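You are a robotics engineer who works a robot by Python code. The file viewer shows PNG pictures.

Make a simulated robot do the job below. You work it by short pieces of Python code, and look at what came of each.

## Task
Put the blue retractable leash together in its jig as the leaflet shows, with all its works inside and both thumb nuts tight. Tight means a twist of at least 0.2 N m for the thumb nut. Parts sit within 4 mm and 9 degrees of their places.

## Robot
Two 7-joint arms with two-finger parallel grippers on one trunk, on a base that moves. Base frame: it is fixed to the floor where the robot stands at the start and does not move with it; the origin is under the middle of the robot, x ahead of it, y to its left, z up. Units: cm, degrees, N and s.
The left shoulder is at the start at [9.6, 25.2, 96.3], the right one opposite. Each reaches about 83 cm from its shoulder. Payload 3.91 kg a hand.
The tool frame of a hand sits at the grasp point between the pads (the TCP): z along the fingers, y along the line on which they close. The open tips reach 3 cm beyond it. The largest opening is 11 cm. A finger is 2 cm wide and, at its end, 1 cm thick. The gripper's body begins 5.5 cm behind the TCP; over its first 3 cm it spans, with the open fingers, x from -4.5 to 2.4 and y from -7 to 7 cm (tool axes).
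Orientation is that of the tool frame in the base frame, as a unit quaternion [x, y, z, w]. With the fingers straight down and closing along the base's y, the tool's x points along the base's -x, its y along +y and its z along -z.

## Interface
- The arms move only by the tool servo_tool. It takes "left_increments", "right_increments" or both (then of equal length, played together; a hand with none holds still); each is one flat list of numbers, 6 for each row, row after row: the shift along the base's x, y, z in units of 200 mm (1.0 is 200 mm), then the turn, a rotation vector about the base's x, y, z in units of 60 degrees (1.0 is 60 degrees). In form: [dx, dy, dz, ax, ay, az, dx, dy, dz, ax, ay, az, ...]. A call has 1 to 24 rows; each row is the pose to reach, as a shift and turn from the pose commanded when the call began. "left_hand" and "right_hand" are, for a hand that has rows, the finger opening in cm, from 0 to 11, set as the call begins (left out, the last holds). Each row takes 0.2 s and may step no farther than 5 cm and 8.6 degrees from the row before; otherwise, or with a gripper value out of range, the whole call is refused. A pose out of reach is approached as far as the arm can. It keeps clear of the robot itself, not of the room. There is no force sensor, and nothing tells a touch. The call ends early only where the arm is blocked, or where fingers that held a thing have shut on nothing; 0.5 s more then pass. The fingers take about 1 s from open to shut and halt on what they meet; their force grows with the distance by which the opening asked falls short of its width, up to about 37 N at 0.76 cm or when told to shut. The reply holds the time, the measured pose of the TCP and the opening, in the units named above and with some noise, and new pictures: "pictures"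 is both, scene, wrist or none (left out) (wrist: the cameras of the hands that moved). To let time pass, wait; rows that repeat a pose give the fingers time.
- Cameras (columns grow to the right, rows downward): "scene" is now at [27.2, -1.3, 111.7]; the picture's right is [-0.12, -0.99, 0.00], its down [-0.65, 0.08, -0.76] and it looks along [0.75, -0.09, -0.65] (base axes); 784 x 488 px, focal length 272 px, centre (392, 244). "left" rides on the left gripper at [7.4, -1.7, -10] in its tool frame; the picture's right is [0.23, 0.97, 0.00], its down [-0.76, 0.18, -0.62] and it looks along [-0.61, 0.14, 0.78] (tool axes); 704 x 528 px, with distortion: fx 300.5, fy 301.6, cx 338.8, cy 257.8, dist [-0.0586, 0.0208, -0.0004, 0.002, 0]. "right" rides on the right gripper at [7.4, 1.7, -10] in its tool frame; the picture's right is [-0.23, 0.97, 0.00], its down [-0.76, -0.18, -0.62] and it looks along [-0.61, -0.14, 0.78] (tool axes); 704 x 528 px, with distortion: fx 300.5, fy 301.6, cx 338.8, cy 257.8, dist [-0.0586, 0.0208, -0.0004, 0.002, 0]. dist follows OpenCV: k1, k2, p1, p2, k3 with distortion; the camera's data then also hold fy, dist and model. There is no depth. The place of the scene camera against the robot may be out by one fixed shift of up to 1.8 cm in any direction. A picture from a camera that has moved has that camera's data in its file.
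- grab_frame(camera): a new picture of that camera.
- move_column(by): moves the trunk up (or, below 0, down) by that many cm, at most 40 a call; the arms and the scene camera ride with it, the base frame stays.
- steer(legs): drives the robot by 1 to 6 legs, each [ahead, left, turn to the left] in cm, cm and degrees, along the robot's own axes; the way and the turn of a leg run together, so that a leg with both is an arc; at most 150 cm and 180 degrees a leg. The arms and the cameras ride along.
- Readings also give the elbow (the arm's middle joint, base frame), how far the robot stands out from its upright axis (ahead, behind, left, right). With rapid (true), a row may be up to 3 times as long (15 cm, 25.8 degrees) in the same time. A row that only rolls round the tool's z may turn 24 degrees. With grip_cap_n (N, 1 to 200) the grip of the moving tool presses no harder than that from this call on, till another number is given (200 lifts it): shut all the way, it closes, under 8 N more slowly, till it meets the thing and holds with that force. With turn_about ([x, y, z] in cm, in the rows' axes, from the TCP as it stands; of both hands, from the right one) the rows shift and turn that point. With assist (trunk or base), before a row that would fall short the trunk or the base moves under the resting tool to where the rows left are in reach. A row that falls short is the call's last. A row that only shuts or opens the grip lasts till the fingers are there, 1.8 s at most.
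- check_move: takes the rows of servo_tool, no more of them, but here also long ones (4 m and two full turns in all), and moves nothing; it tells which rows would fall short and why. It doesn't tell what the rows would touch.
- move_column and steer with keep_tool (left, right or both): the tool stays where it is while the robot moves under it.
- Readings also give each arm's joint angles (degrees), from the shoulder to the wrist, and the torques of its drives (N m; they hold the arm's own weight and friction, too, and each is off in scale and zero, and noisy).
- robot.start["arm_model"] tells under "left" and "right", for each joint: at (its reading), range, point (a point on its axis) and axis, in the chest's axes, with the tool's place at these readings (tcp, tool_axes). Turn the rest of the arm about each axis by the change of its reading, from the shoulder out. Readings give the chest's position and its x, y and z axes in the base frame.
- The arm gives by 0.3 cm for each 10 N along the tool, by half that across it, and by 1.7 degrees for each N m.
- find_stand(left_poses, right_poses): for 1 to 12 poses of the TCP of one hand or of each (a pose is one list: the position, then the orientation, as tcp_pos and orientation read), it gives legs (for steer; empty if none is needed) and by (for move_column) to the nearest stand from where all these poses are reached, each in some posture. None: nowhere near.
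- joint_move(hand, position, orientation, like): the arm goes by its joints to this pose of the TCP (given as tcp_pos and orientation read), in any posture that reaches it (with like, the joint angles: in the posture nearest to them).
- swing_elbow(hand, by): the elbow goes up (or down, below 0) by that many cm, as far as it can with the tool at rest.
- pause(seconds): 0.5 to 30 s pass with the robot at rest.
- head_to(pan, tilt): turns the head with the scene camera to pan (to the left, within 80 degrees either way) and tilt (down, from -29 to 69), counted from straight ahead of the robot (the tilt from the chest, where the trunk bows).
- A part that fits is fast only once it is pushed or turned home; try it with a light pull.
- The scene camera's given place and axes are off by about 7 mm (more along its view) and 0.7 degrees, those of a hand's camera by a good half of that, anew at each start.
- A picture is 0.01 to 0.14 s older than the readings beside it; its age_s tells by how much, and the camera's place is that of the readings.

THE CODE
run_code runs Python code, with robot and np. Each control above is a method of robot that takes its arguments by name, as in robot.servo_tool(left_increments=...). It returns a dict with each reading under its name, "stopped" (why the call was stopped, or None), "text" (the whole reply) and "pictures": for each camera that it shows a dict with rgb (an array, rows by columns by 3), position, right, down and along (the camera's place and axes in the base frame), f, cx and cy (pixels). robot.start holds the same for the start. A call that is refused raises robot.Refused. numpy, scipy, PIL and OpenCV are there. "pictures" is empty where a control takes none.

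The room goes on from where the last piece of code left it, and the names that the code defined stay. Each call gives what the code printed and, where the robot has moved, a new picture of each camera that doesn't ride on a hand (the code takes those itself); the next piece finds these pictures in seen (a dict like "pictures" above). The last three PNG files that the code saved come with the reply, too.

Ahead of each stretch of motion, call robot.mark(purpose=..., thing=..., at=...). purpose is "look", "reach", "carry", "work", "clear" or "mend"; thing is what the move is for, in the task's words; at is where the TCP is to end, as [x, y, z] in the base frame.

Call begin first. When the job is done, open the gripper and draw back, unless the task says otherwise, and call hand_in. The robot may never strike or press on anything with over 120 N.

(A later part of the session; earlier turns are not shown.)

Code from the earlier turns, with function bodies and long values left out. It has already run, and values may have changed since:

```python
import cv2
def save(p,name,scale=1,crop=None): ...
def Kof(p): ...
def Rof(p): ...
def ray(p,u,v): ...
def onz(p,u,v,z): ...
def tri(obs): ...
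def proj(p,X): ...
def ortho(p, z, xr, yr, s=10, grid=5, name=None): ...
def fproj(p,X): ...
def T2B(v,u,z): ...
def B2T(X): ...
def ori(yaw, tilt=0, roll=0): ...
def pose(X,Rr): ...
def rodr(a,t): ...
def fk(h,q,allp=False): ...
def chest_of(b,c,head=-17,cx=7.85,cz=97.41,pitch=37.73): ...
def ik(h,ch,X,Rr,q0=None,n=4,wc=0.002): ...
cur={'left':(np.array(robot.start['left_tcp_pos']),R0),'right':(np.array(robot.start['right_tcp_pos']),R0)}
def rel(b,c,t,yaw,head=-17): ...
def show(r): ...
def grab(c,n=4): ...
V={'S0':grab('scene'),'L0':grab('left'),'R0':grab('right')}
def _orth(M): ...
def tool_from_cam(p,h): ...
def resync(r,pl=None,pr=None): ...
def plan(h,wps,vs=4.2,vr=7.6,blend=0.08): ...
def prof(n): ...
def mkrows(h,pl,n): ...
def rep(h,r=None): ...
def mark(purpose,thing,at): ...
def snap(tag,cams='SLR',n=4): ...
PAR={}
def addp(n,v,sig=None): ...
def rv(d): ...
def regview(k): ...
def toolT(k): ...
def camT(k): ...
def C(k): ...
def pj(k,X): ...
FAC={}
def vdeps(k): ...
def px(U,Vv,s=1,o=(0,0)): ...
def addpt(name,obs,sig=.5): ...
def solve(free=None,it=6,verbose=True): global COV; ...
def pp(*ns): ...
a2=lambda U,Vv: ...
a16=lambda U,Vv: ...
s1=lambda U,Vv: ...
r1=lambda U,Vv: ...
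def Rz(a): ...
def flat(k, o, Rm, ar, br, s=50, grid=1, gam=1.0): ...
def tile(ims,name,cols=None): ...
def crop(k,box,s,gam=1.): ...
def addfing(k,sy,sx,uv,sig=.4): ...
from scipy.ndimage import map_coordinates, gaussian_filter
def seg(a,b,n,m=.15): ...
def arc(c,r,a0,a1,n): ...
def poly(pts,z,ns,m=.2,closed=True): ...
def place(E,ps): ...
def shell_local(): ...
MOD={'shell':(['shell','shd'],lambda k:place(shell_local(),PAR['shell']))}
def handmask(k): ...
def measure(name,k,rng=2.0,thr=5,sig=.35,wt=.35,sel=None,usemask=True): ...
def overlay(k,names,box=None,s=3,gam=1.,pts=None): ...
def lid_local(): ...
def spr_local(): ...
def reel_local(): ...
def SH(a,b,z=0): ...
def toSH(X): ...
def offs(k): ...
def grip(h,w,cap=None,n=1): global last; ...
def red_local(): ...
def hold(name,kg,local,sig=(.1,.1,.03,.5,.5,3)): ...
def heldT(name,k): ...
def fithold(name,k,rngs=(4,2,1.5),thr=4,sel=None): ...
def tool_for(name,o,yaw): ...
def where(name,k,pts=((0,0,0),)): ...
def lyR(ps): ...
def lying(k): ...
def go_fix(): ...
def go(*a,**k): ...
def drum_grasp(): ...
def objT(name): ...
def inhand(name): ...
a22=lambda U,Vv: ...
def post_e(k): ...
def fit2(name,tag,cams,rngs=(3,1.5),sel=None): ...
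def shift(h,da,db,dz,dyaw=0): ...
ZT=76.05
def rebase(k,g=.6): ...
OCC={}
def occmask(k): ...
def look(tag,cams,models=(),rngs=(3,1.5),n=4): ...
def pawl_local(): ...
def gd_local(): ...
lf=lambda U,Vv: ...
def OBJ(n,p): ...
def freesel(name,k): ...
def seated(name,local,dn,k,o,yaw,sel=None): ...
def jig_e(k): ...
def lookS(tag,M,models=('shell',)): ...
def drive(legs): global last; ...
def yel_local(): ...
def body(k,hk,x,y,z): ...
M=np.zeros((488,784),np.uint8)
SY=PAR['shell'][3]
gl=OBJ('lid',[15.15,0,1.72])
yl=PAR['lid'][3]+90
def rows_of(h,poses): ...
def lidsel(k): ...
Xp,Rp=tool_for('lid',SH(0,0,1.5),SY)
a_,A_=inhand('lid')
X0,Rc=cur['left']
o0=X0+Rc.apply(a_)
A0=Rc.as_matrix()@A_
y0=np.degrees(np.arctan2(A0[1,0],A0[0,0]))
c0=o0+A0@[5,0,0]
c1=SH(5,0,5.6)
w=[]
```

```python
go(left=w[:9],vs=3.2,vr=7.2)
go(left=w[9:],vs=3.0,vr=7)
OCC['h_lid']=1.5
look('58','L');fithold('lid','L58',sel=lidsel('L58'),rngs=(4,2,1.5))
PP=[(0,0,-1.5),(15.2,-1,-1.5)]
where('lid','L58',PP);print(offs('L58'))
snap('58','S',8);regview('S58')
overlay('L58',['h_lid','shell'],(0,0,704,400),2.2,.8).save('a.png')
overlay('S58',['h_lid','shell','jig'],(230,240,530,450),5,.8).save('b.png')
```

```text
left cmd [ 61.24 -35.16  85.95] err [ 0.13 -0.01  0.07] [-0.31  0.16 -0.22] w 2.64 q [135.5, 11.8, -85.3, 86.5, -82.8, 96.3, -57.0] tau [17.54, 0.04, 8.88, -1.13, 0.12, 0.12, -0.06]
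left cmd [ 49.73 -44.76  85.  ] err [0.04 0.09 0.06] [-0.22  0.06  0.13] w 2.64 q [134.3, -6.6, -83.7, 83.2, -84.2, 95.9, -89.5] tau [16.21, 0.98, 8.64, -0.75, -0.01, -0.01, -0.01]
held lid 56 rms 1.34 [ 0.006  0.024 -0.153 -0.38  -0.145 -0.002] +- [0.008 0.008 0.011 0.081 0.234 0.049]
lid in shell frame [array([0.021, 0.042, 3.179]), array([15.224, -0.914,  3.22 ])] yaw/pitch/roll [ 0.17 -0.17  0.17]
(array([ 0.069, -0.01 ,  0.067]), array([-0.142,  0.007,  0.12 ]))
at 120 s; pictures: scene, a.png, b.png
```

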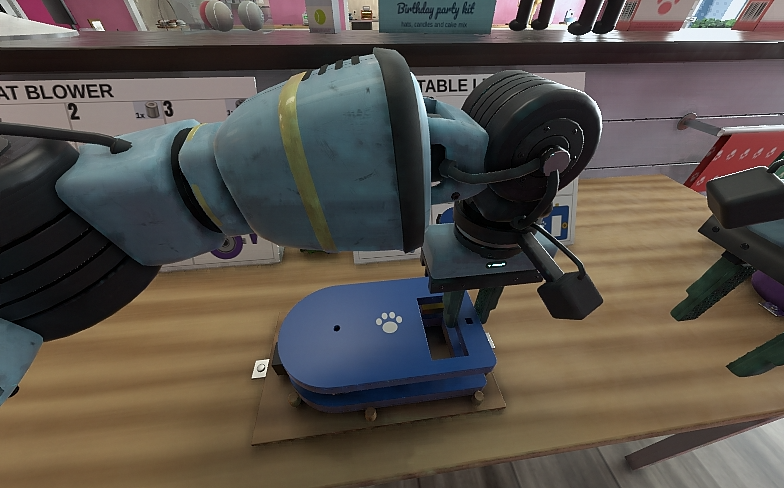

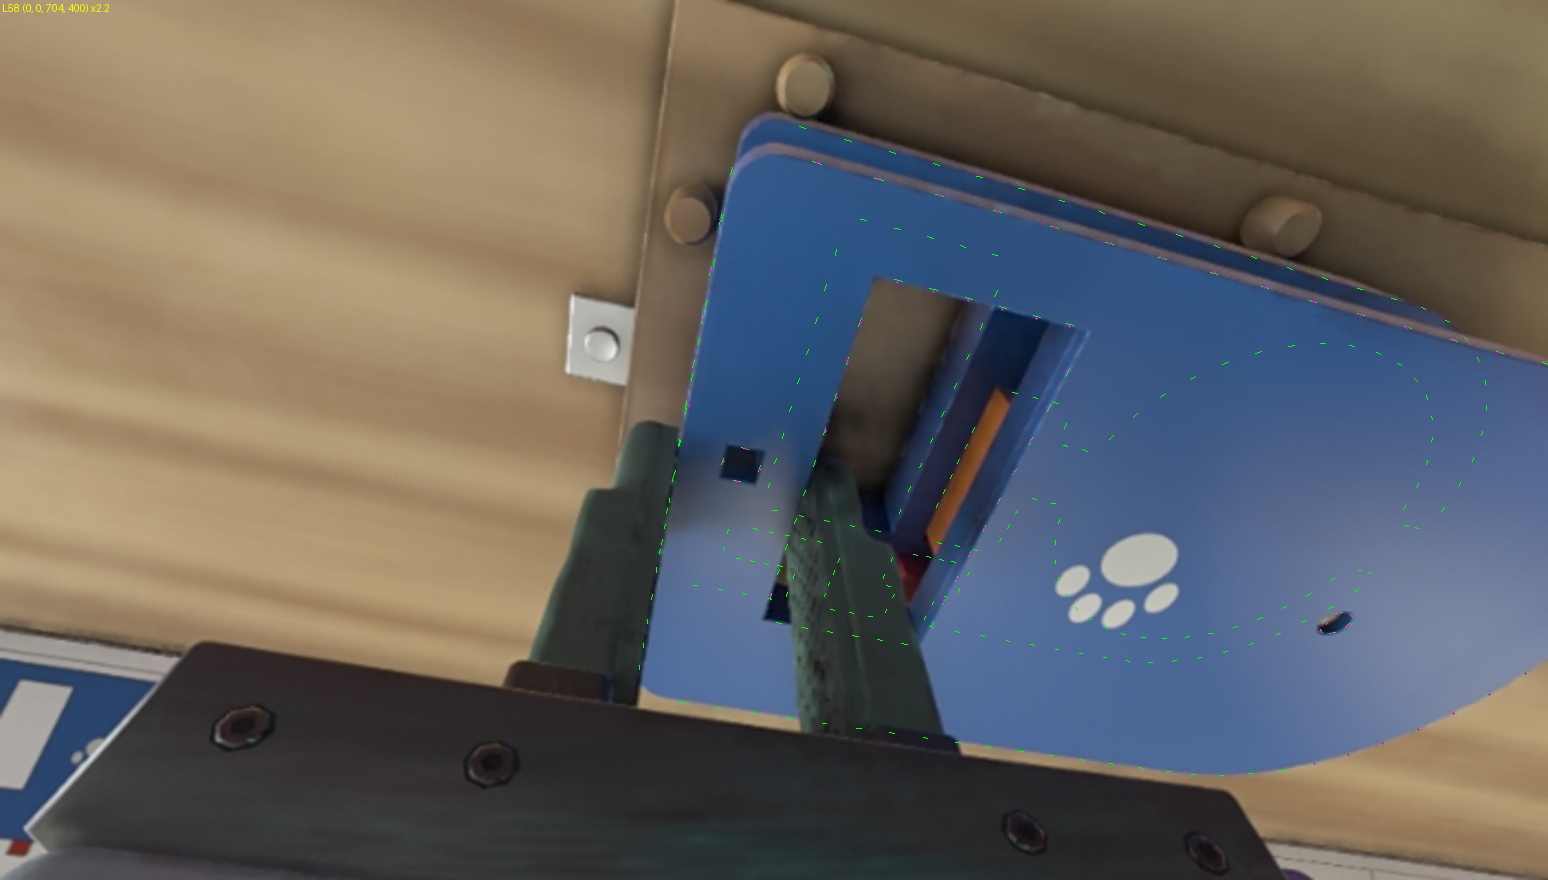

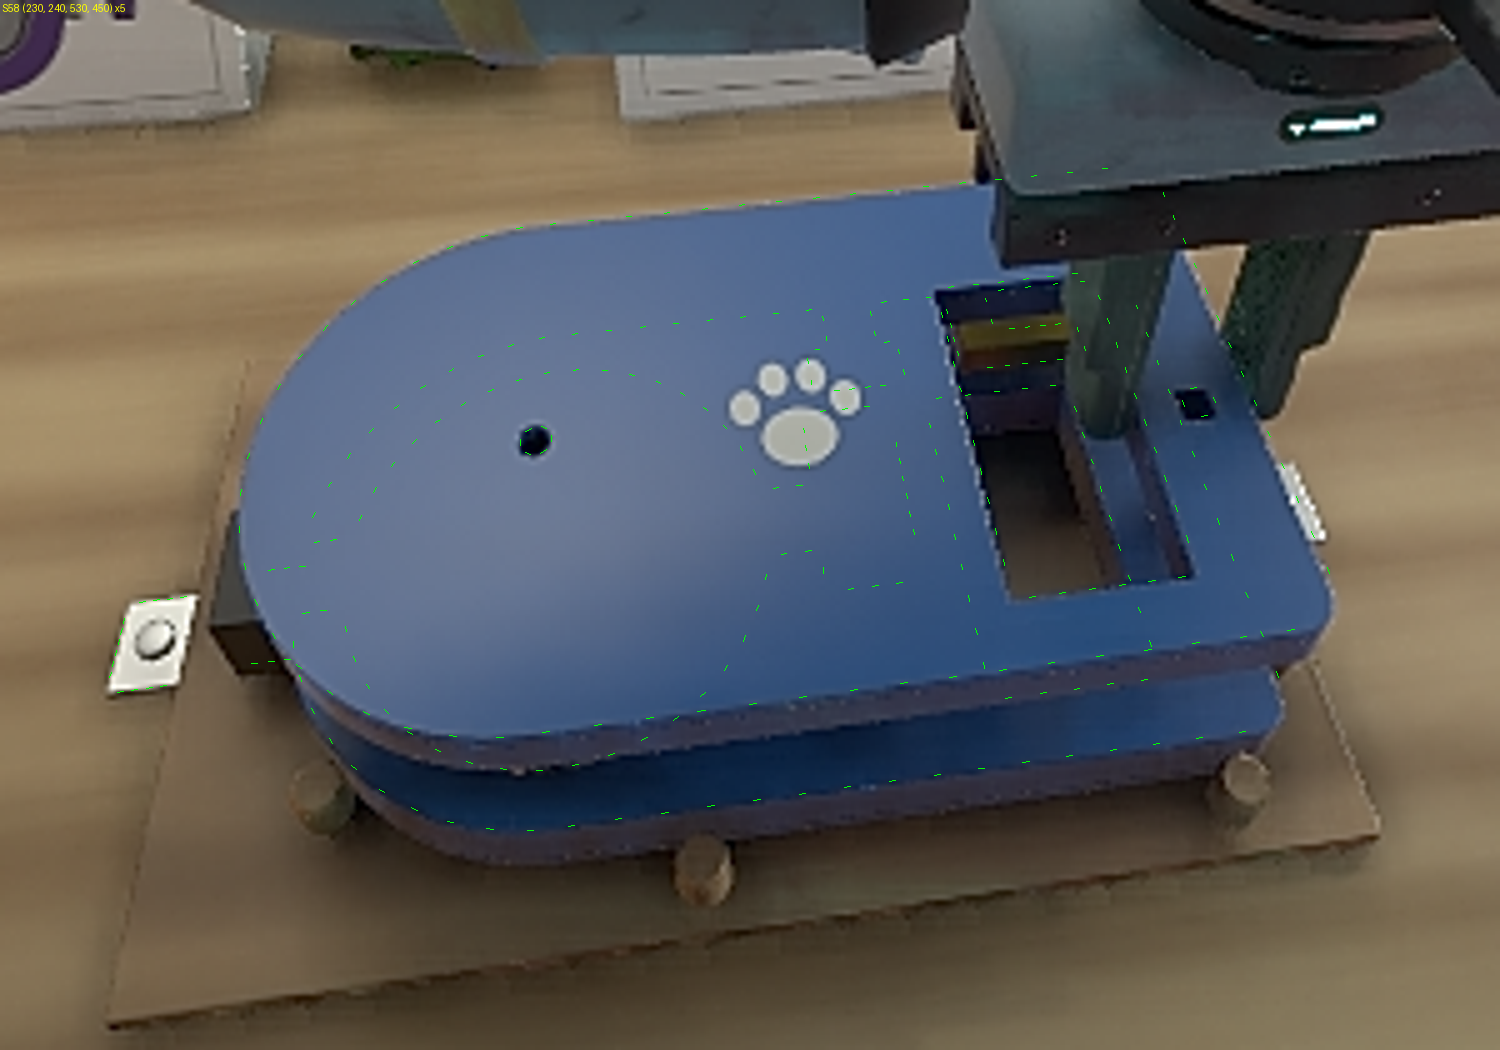

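```python
tile([flat(k,SH(0,0,-.9),Rz(SY),(1,21),(-9,6),38) for k in ['R28','L58','L49','R1']],'a.png',2)
def trackS(k,ref='S2',extra=True):
    P3=[SH(-11.27,1.15,-2.3),SH(-11.27,-1.15,-2.3),SH(-10.35,0,-2.15),SH(-9.5,-8.2,-2.25),SH(18.25,-8.2,-2.25),SH(3.2,-7.3,-1.2),SH(15,-7.3,-1.2),SH(-5.5,-5,-1.2)]
    if extra: P3+=[onz(C(ref),357,259,ZT+.8),onz(C(ref),570,240,ZT+.8),onz(C(ref),277,259,ZT+.8),onz(C(ref),664,177,ZT),onz(C(ref),630,462,0),onz(C(ref),687,121,84)]
    P3=np.array(P3);uv=pj(ref,P3).astype(np.float32)
    def pre(p):
        g=np.log(p['rgbf'].mean(2)+20);g=gaussian_filter(g,.9)-gaussian_filter(g,4);return np.clip(128+g*220,0,255).astype(np.uint8)
    q,st,er=cv2.calcOpticalFlowPyrLK(pre(V[ref]),pre(V[k]),uv[:,None],pj(k,P3).astype(np.float32)[:,None],winSize=(13,13),maxLevel=0,flags=cv2.OPTFLOW_USE_INITIAL_FLOW,criteria=(3,60,.001))
    q=q[:,0];ok=(st[:,0]==1)&(er[:,0]<7)&(np.linalg.norm(q-pj(k,P3),axis=1)<3)
    FAC[('trk',k)]=(['v_'+k],lambda:((pj(k,P3[ok])-q[ok])/.2).ravel());solve(free=['v_'+k],verbose=False)
    print('tracked',ok.astype(int),np.sqrt(np.mean(FAC[('trk',k)][1]()**2)).round(2))
trackS('S58')
addp('lidS',[*SH(0,0,4.68),SY],[1,1,.03,3]);MOD['lidS']=(['lidS'],lambda k:place(lid_local(),PAR['lidS']))
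M=np.zeros((488,784),np.uint8);M[:296,425:]=1;M[:328,441:463]=1;M[:326,473:]=1;V['S58']['mask']=M
for rng in (2,1.5): measure('lidS','S58',rng);solve(free=['lidS'])
print(toSH(PAR['lidS'][:3]),toSH(OBJ('lidS',[15.2,-1,0])),COV['lidS'])
```

```text
Traceback (most recent call last):
  File "code65", line 13, in <module>
    trackS('S58')
    ~~~~~~^^^^^^^
  File "code65", line 9, in trackS
    q,st,er=cv2.calcOpticalFlowPyrLK(pre(V[ref]),pre(V[k]),uv[:,None],pj(k,P3).astype(np.float32)[:,None],winSize=(13,13),maxLevel=0,flags=cv2.OPTFLOW_USE_INITIAL_FLOW,criteria=(3,60,.001))
            ~~~~~~~~~~~~~~~~~~~~~~~~^^^^^^^^^^^^^^^^^^^^^^^^^^^^^^^^^^^^^^^^^^^^^^^^^^^^^^^^^^^^^^^^^^^^^^^^^^^^^^^^^^^^^^^^^^^^^^^^^^^^^^^^^^^^^^^^^^^^^^^^^^^^^^^^^^^^^^^^^^^^^^^^^^^^^^^^^
cv2.error: OpenCV(4.12.0) :-1: error: (-5:Bad argument) in function 'calcOpticalFlowPyrLK'
> Overload resolution failed:
>  - Layout of the output array nextPts is incompatible with cv::Mat
>  - Expected Ptr<cv::UMat> for argument 'nextPts'
at 120 s; pictures: a.png
```

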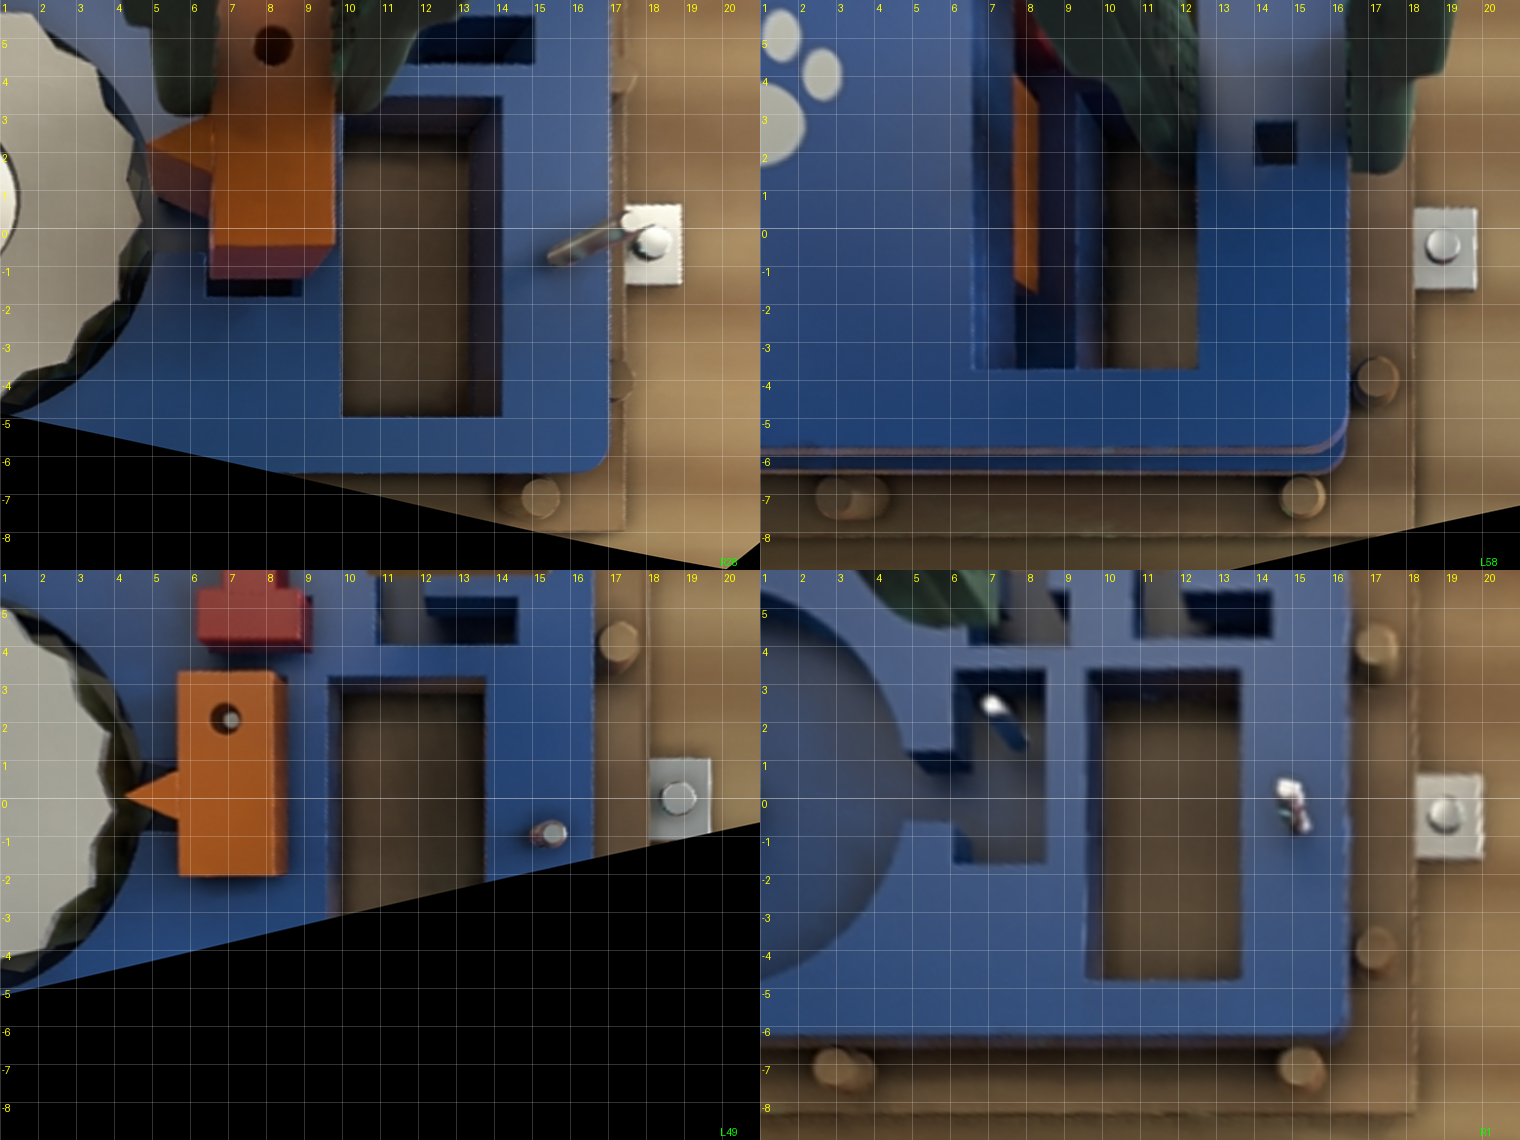

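```python
def trackS(k,ref='S2'):
    P3=[SH(-11.27,1.15,-2.3),SH(-11.27,-1.15,-2.3),SH(-10.35,0,-2.15),SH(-9.5,-8.2,-2.25),SH(18.25,-8.2,-2.25),SH(3.0,-7.1,-1.2),SH(15.2,-7.1,-1.2),SH(-5.4,-4.7,-1.2)]
    P3+=[onz(C(ref),357,259,ZT+.8),onz(C(ref),277,259,ZT+.8),onz(C(ref),664,177,ZT),onz(C(ref),687,121,84)]
    P3=np.array(P3);f32=lambda a:np.ascontiguousarray(a,dtype=np.float32).reshape(-1,1,2).copy()
    def pre(p):
        g=np.log(p['rgbf'].mean(2)+20);g=gaussian_filter(g,.9)-gaussian_filter(g,4);return np.clip(128+g*220,0,255).astype(np.uint8)
    q,st,er=cv2.calcOpticalFlowPyrLK(pre(V[ref]),pre(V[k]),f32(pj(ref,P3)),f32(pj(k,P3)),winSize=(13,13),maxLevel=0,flags=cv2.OPTFLOW_USE_INITIAL_FLOW,criteria=(3,60,.001))
    q=q[:,0];ok=(st[:,0]==1)&(er[:,0]<7)&(np.linalg.norm(q-pj(k,P3),axis=1)<3)
    FAC[('trk',k)]=(['v_'+k],lambda:((pj(k,P3[ok])-q[ok])/.2).ravel());solve(free=['v_'+k],verbose=False)
    print('tracked',ok.astype(int),np.sqrt(np.mean(FAC[('trk',k)][1]()**2)).round(2))
trackS('S58')
addp('lidS',[*SH(0,0,4.68),SY],[1,1,.03,3]);MOD['lidS']=(['lidS'],lambda k:place(lid_local(),PAR['lidS']))
M=np.zeros((488,784),np.uint8);M[:296,425:]=1;M[:328,441:463]=1;M[:326,473:]=1;V['S58']['mask']=M
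for rng in (2,1.5): measure('lidS','S58',rng);solve(free=['lidS'])
del FAC[('lidS','S58')]
print('head:',toSH(PAR['lidS'][:3]),toSH(OBJ('lidS',[15.2,-1,0])),COV['lidS'])
addp('jig2d',[19.95,-1.15,1.15,-2.29, 3,-7.1,15.2,-7.1,17.2,-4,17.2,4,-.9,.55],[.1,.05,.05,.03]+[.08]*8+[.15,.05])
def jig2_e(k):
    d=PAR['jig2d'];a1,b0,b1,z=d[:4]
    return place(np.vstack([poly([(18.3,b0),(a1,b0),(a1,b1),(18.3,b1)],z,[4,6,4,0],.2)]+[arc([d[4+2*i],d[5+2*i],d[12]],d[13],0,330,12) for i in range(4)]),PAR['shell'])
MOD['jig2']=(['shell','jig2d'],jig2_e)
s_=np.arange(62)<14
for rng in (2,1.5):
    print([measure('jig2',k,rng,sel=s_) for k in ['R1','R2','R28','R29','L49','L41','L50','S2']]);solve(free=['jig2d'])
pp('jig2d')
E=shell_local();ns=((abs(E[:,1]+6.39)<.05)&(E[:,0]>2))
wsel=(abs(E[:,0]-9.8)<.05)&(E[:,1]>-3.5)&(E[:,1]<1.5)
for rng in (2,1.5):
    measure('jig2','L58',rng,sel=s_,usemask=False);measure('shell','L58',rng,sel=ns,usemask=False);solve(free=['v_L58'])
where('lid','L58',PP);print(COV['v_L58'])
fithold('lid','L56',sel=lidsel('L56'));where('lid','L58',PP)
overlay('L58',['h_lid','shell','jig2'],(240,10,680,260),3.5,.8).save('a.png')
```

```text
tracked [1 1 0 1 1 0 0 0 0 0 0 1] 1.24
rms 0.644 81
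rms 0.531 81
head: [-0.021  0.043  4.666] [15.179 -0.95   4.666] [0.018 0.013 0.022 0.101]
[14, 14, 14, 14, 10, 5, 6, 14]
rms 1.117 91
[14, 14, 14, 14, 4, 4, 5, 14]
rms 1.075 83
jig2d [20.054 -1.124  1.208 -2.336  3.    -7.1   15.2   -7.1   17.2   -4.
 17.2    4.    -0.9    0.55 ] +- [0.013 0.011 0.009 0.017 0.08  0.08  0.08  0.08  0.08  0.08  0.08  0.08
 0.15  0.05 ]
rms 1.152 28
rms 1.154 27
lid in shell frame [array([-0.047,  0.07 ,  3.149]), array([15.156, -0.884,  3.181])] yaw/pitch/roll [ 0.17 -0.13  0.17]
[0.014 0.02  0.039 0.077 0.078 0.06 ]
held lid 55 rms 0.81 [ 0.005  0.048 -0.149 -0.413 -0.019  0.011] +- [0.008 0.007 0.01  0.083 0.221 0.045]
lid in shell frame [array([-0.072,  0.068,  3.145]), array([15.131, -0.889,  3.172])] yaw/pitch/roll [ 0.16 -0.1   0.04]
at 120 s; pictures: a.png
```

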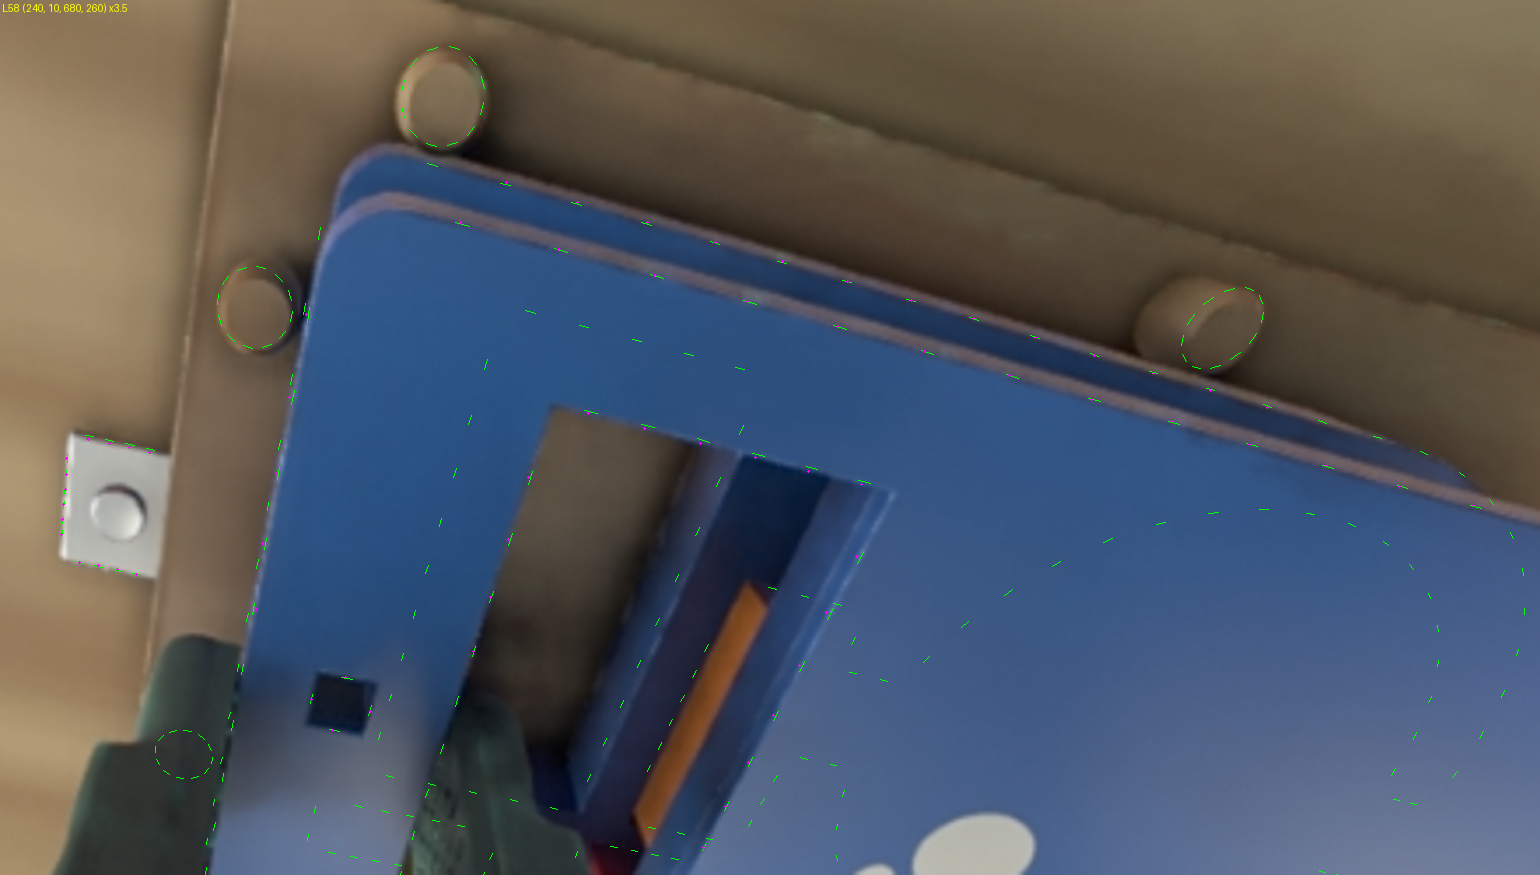

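```python
def lidcheck(tag):
    k='L'+tag;look(tag,'L');d0=PAR['d_lid'].copy();fithold('lid',k,sel=lidsel(k),rngs=(3,1.5))
    for rng in (2.5,1.5):
        measure('jig2',k,rng,sel=s_,usemask=False);solve(free=['v_'+k],verbose=False)
    where('lid',k,PP);print(offs(k))
    ks='S'+tag;snap(tag,'S',8);regview(ks);trackS(ks)
    o,A=heldT('lid',k);addp('lidS',[*o,SY],[1,1,.05,3])
    X,Rm=toolT(k);M=np.zeros((488,784),np.uint8)
    for x,y,z in [([-1.2,1.2],[1.3,3.],[-6,3]),([-1.2,1.2],[-1.3,-3.],[-6,3]),([-4.5,2.4],[-6,6],[-12,-5.3]),([5,11],[-5,1],[-14,-8])]:
        c=np.array([[a,b,c] for a in x for b in y for c in z]);cv2.fillConvexPoly(M,cv2.convexHull(pj(ks,c@Rm.T+X).astype(np.int32)),1)
    V[ks]['mask']=M
    for rng in (2,1.5): measure('lidS',ks,rng);solve(free=['lidS'],verbose=False)
    del FAC[('lidS',ks)]
    print('head (top):',toSH(PAR['lidS'][:3]),toSH(OBJ('lidS',[15.2,-1,0])))
    overlay(k,['h_lid','jig2'],(240,10,704,360),3.3,.7,pts=[SH(0,0,2.56),SH(15.2,-1,2.56)]).save('a.png');crop(ks,(230,260,530,450),5,.7).save('b.png')
go(left=[shift('left',.04,-.075,-.25,-.1),shift('left',.04,-.075,-1.35,-.1)],vs=.4)
lidcheck('59')
```

```text
left cmd [ 49.64 -44.78  83.65] err [ 0.1  -0.05  0.95] [-0.2   0.18  0.23] w 2.64 q [134.3, -6.7, -84.7, 83.1, -84.0, 94.8, -89.5] tau [9.84, -0.96, 2.21, -0.28, -0.03, -0.27, -0.04]
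held lid 56 rms 1.16 [ 0.006  0.023 -0.145 -0.348 -0.257 -0.005] +- [0.008 0.007 0.01  0.08  0.228 0.049]
lid in shell frame [array([ 0.087, -0.052,  2.622]), array([15.291, -0.993,  2.681])] yaw/pitch/roll [ 0.22 -0.23  0.14]
(array([ 0.062, -0.031,  0.876]), array([-0.133,  0.149,  0.271]))
tracked [1 1 0 1 1 0 0 0 0 0 0 1] 1.42
head (top): [ 0.115 -0.05   4.083] [15.318 -1.006  4.083]
at 122 s; pictures: scene, a.png, b.png
```

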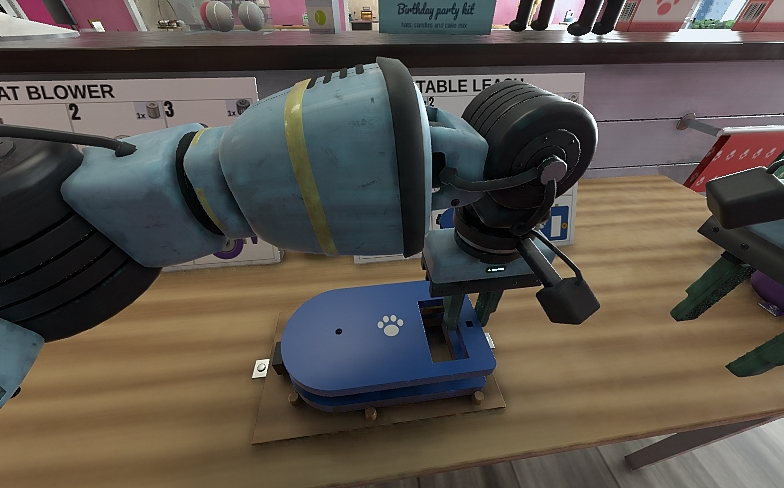

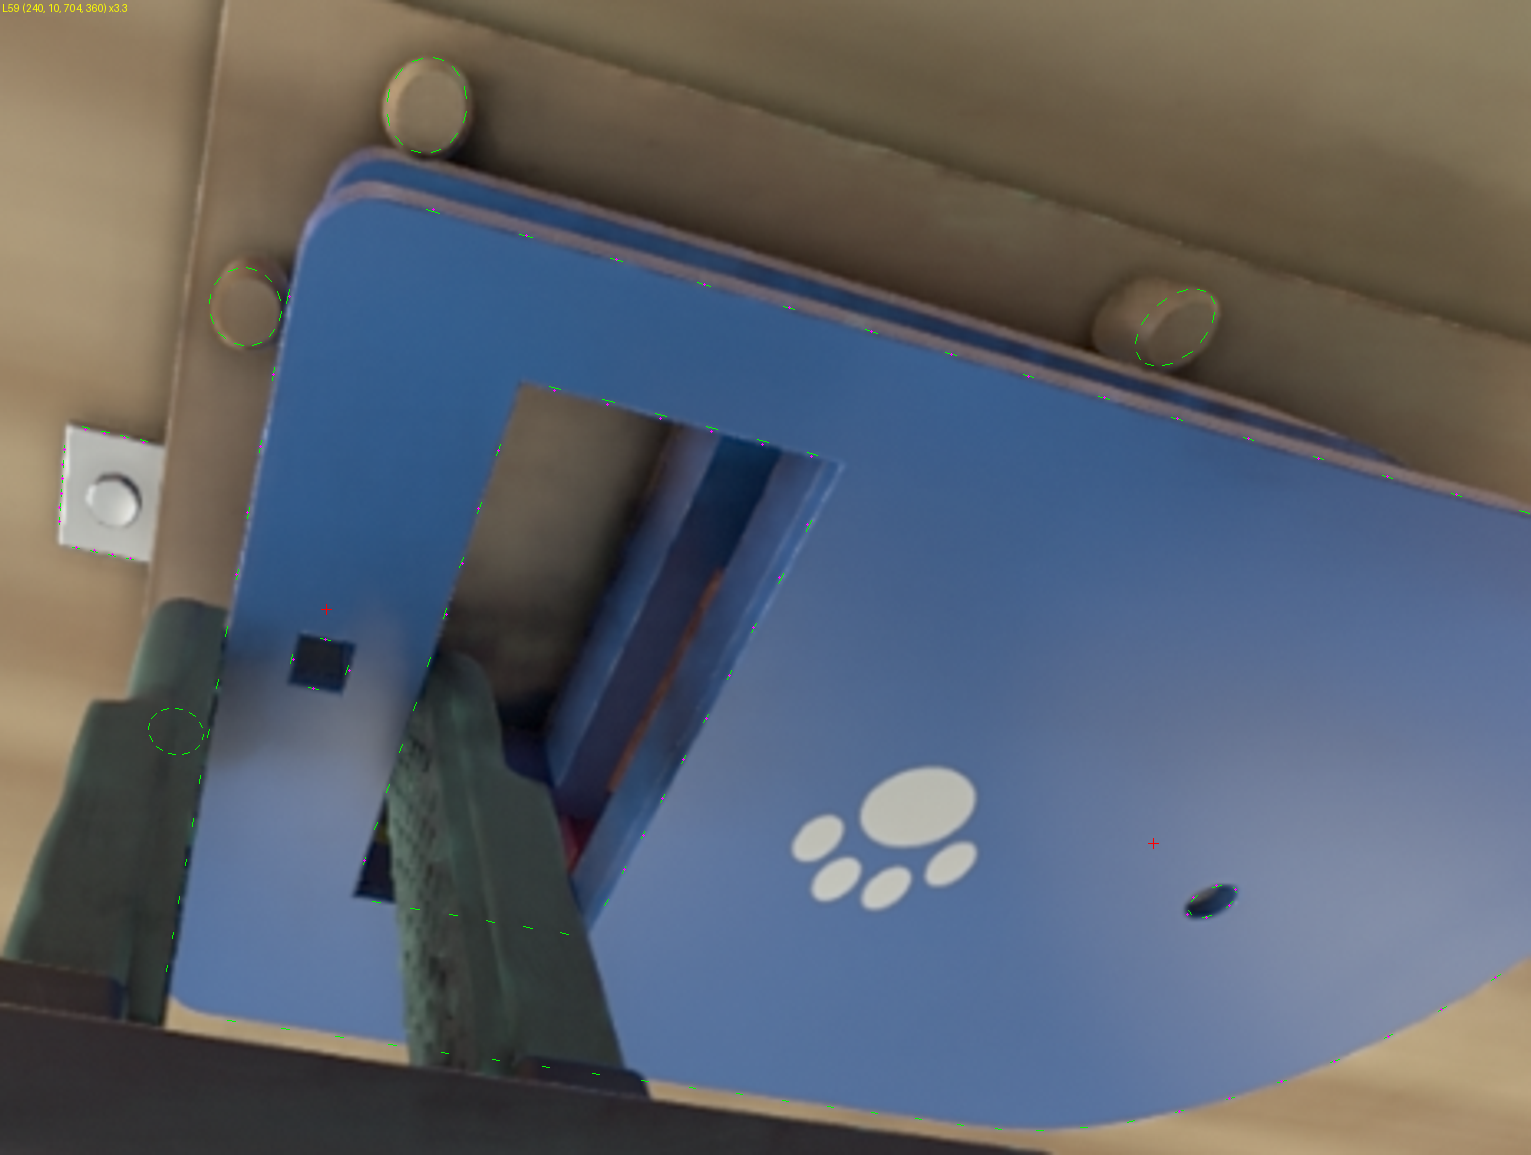

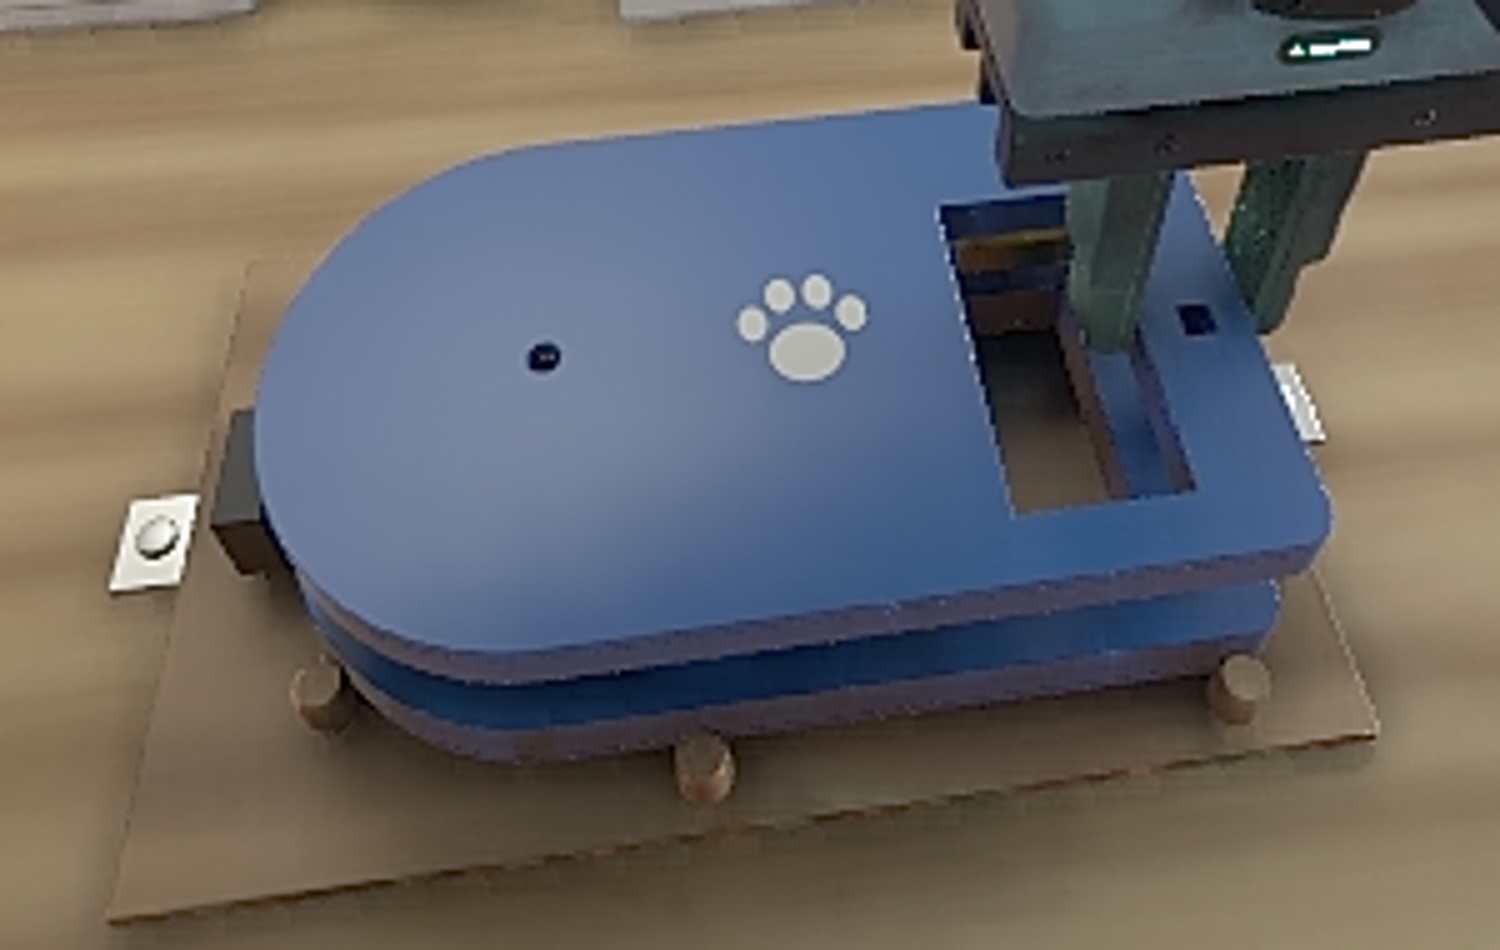

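```python
mark('mend','lid (upper shell)',Xp)
go(left=[shift('left',0,0,.68),shift('left',-.09,0,.68)],vs=.3)
lidcheck('60')
```

```text
left cmd [ 49.67 -44.69  84.33] err [-0.01 -0.03  0.08] [-0.22  0.06  0.23] w 2.64 q [134.3, -6.4, -84.8, 83.7, -84.0, 94.7, -89.2] tau [15.91, 1.45, 8.44, -0.79, -0.07, -0.03, -0.08]
held lid 56 rms 1.16 [ 0.005  0.023 -0.145 -0.349 -0.274  0.002] +- [0.008 0.007 0.01  0.08  0.229 0.048]
lid in shell frame [array([-0.032, -0.142,  2.551]), array([15.171, -1.101,  2.597])] yaw/pitch/roll [ 0.15 -0.19  0.23]
(array([-0.037,  0.027,  0.115]), array([-0.115,  0.066,  0.212]))
tracked [1 1 0 1 1 0 0 0 0 0 0 1] 1.32
head (top): [-0.    -0.138  4.001] [15.201 -1.122  4.001]
at 123 s; pictures: scene, a.png, b.png
```

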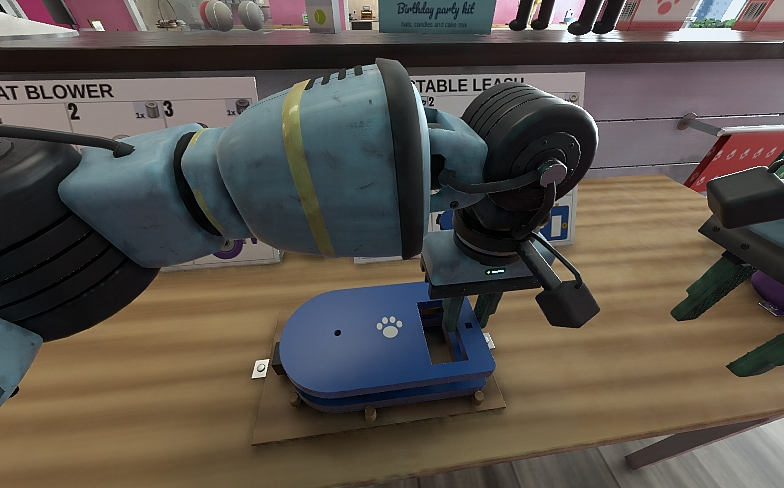

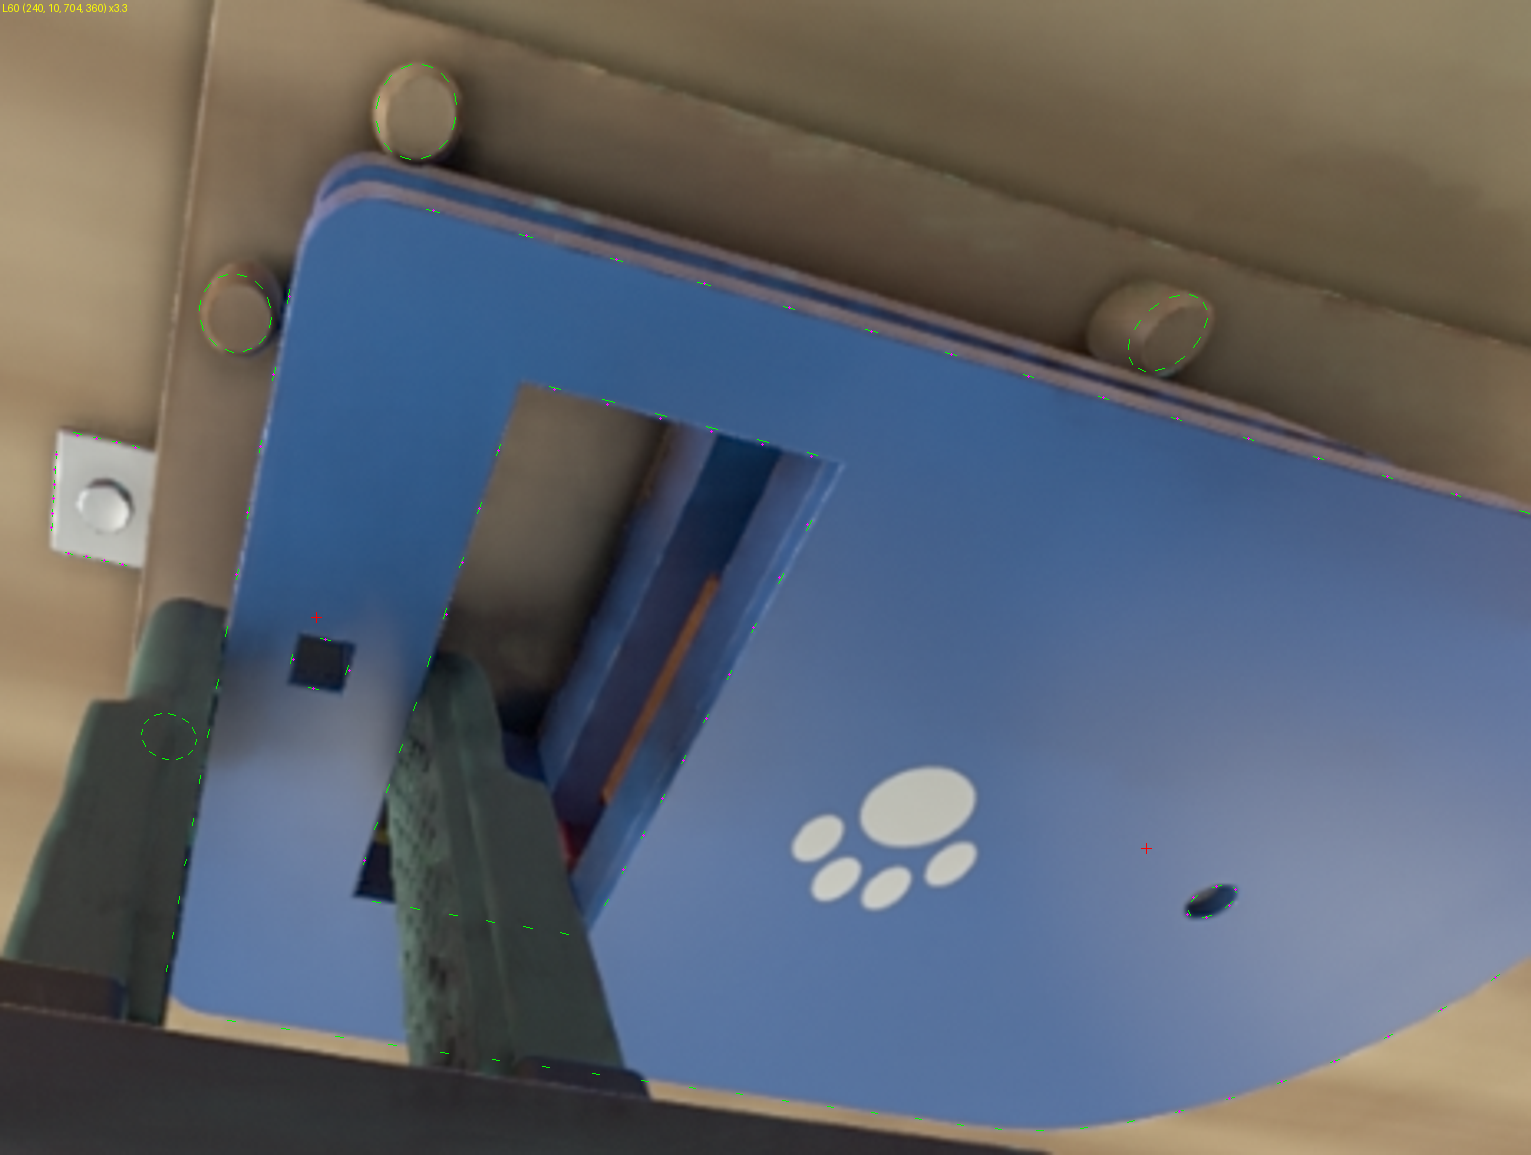

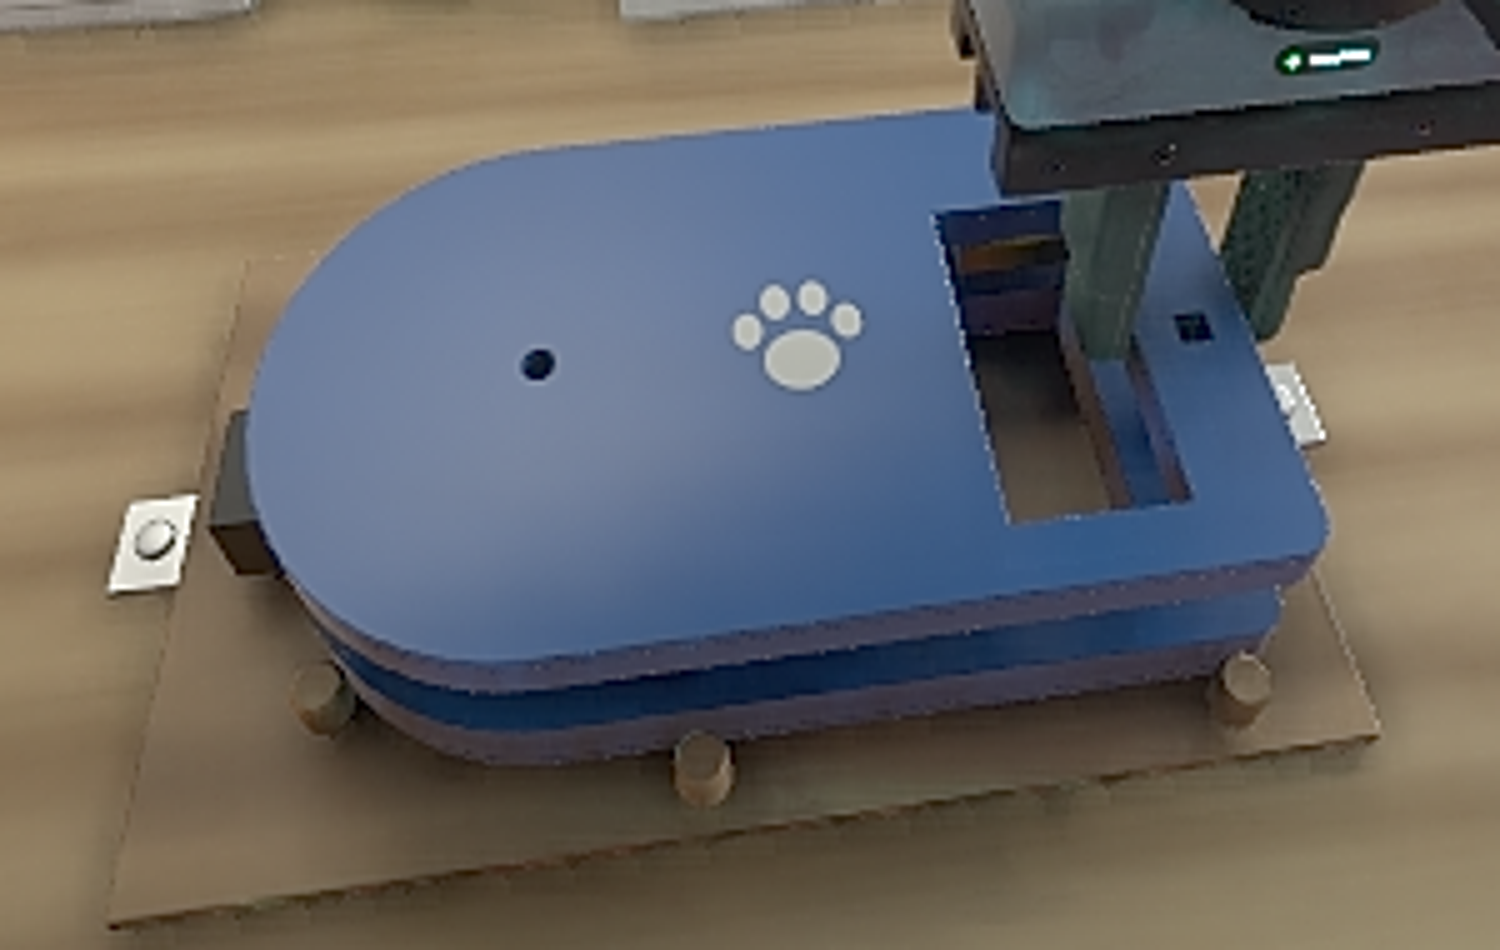

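```python
go(left=[shift('left',.0,.1,0,-.08),shift('left',.0,.1,-.45,-.08)],vs=.25)
lidcheck('61')
```

```text
left cmd [ 49.77 -44.72  83.88] err [ 0.   -0.13  0.01] [-0.22  0.06 -0.28] w 2.64 q [133.8, -6.4, -85.2, 83.7, -84.5, 94.3, -89.8] tau [16.08, 1.23, 8.55, -0.71, -0.09, -0.06, 0.0]
held lid 56 rms 1.23 [ 0.007  0.023 -0.143 -0.361 -0.25  -0.008] +- [0.008 0.008 0.01  0.082 0.23  0.049]
lid in shell frame [array([0.01 , 0.118, 2.018]), array([15.204, -0.968,  2.088])] yaw/pitch/roll [-0.32 -0.28  0.24]
(array([-0.017, -0.018,  0.061]), array([-0.221,  0.072, -0.195]))
tracked [1 1 0 1 1 0 0 0 0 0 0 1] 0.72
head (top): [0.024 0.134 3.471] [15.217 -0.967  3.471]
at 124 s; pictures: scene, a.png, b.png
```

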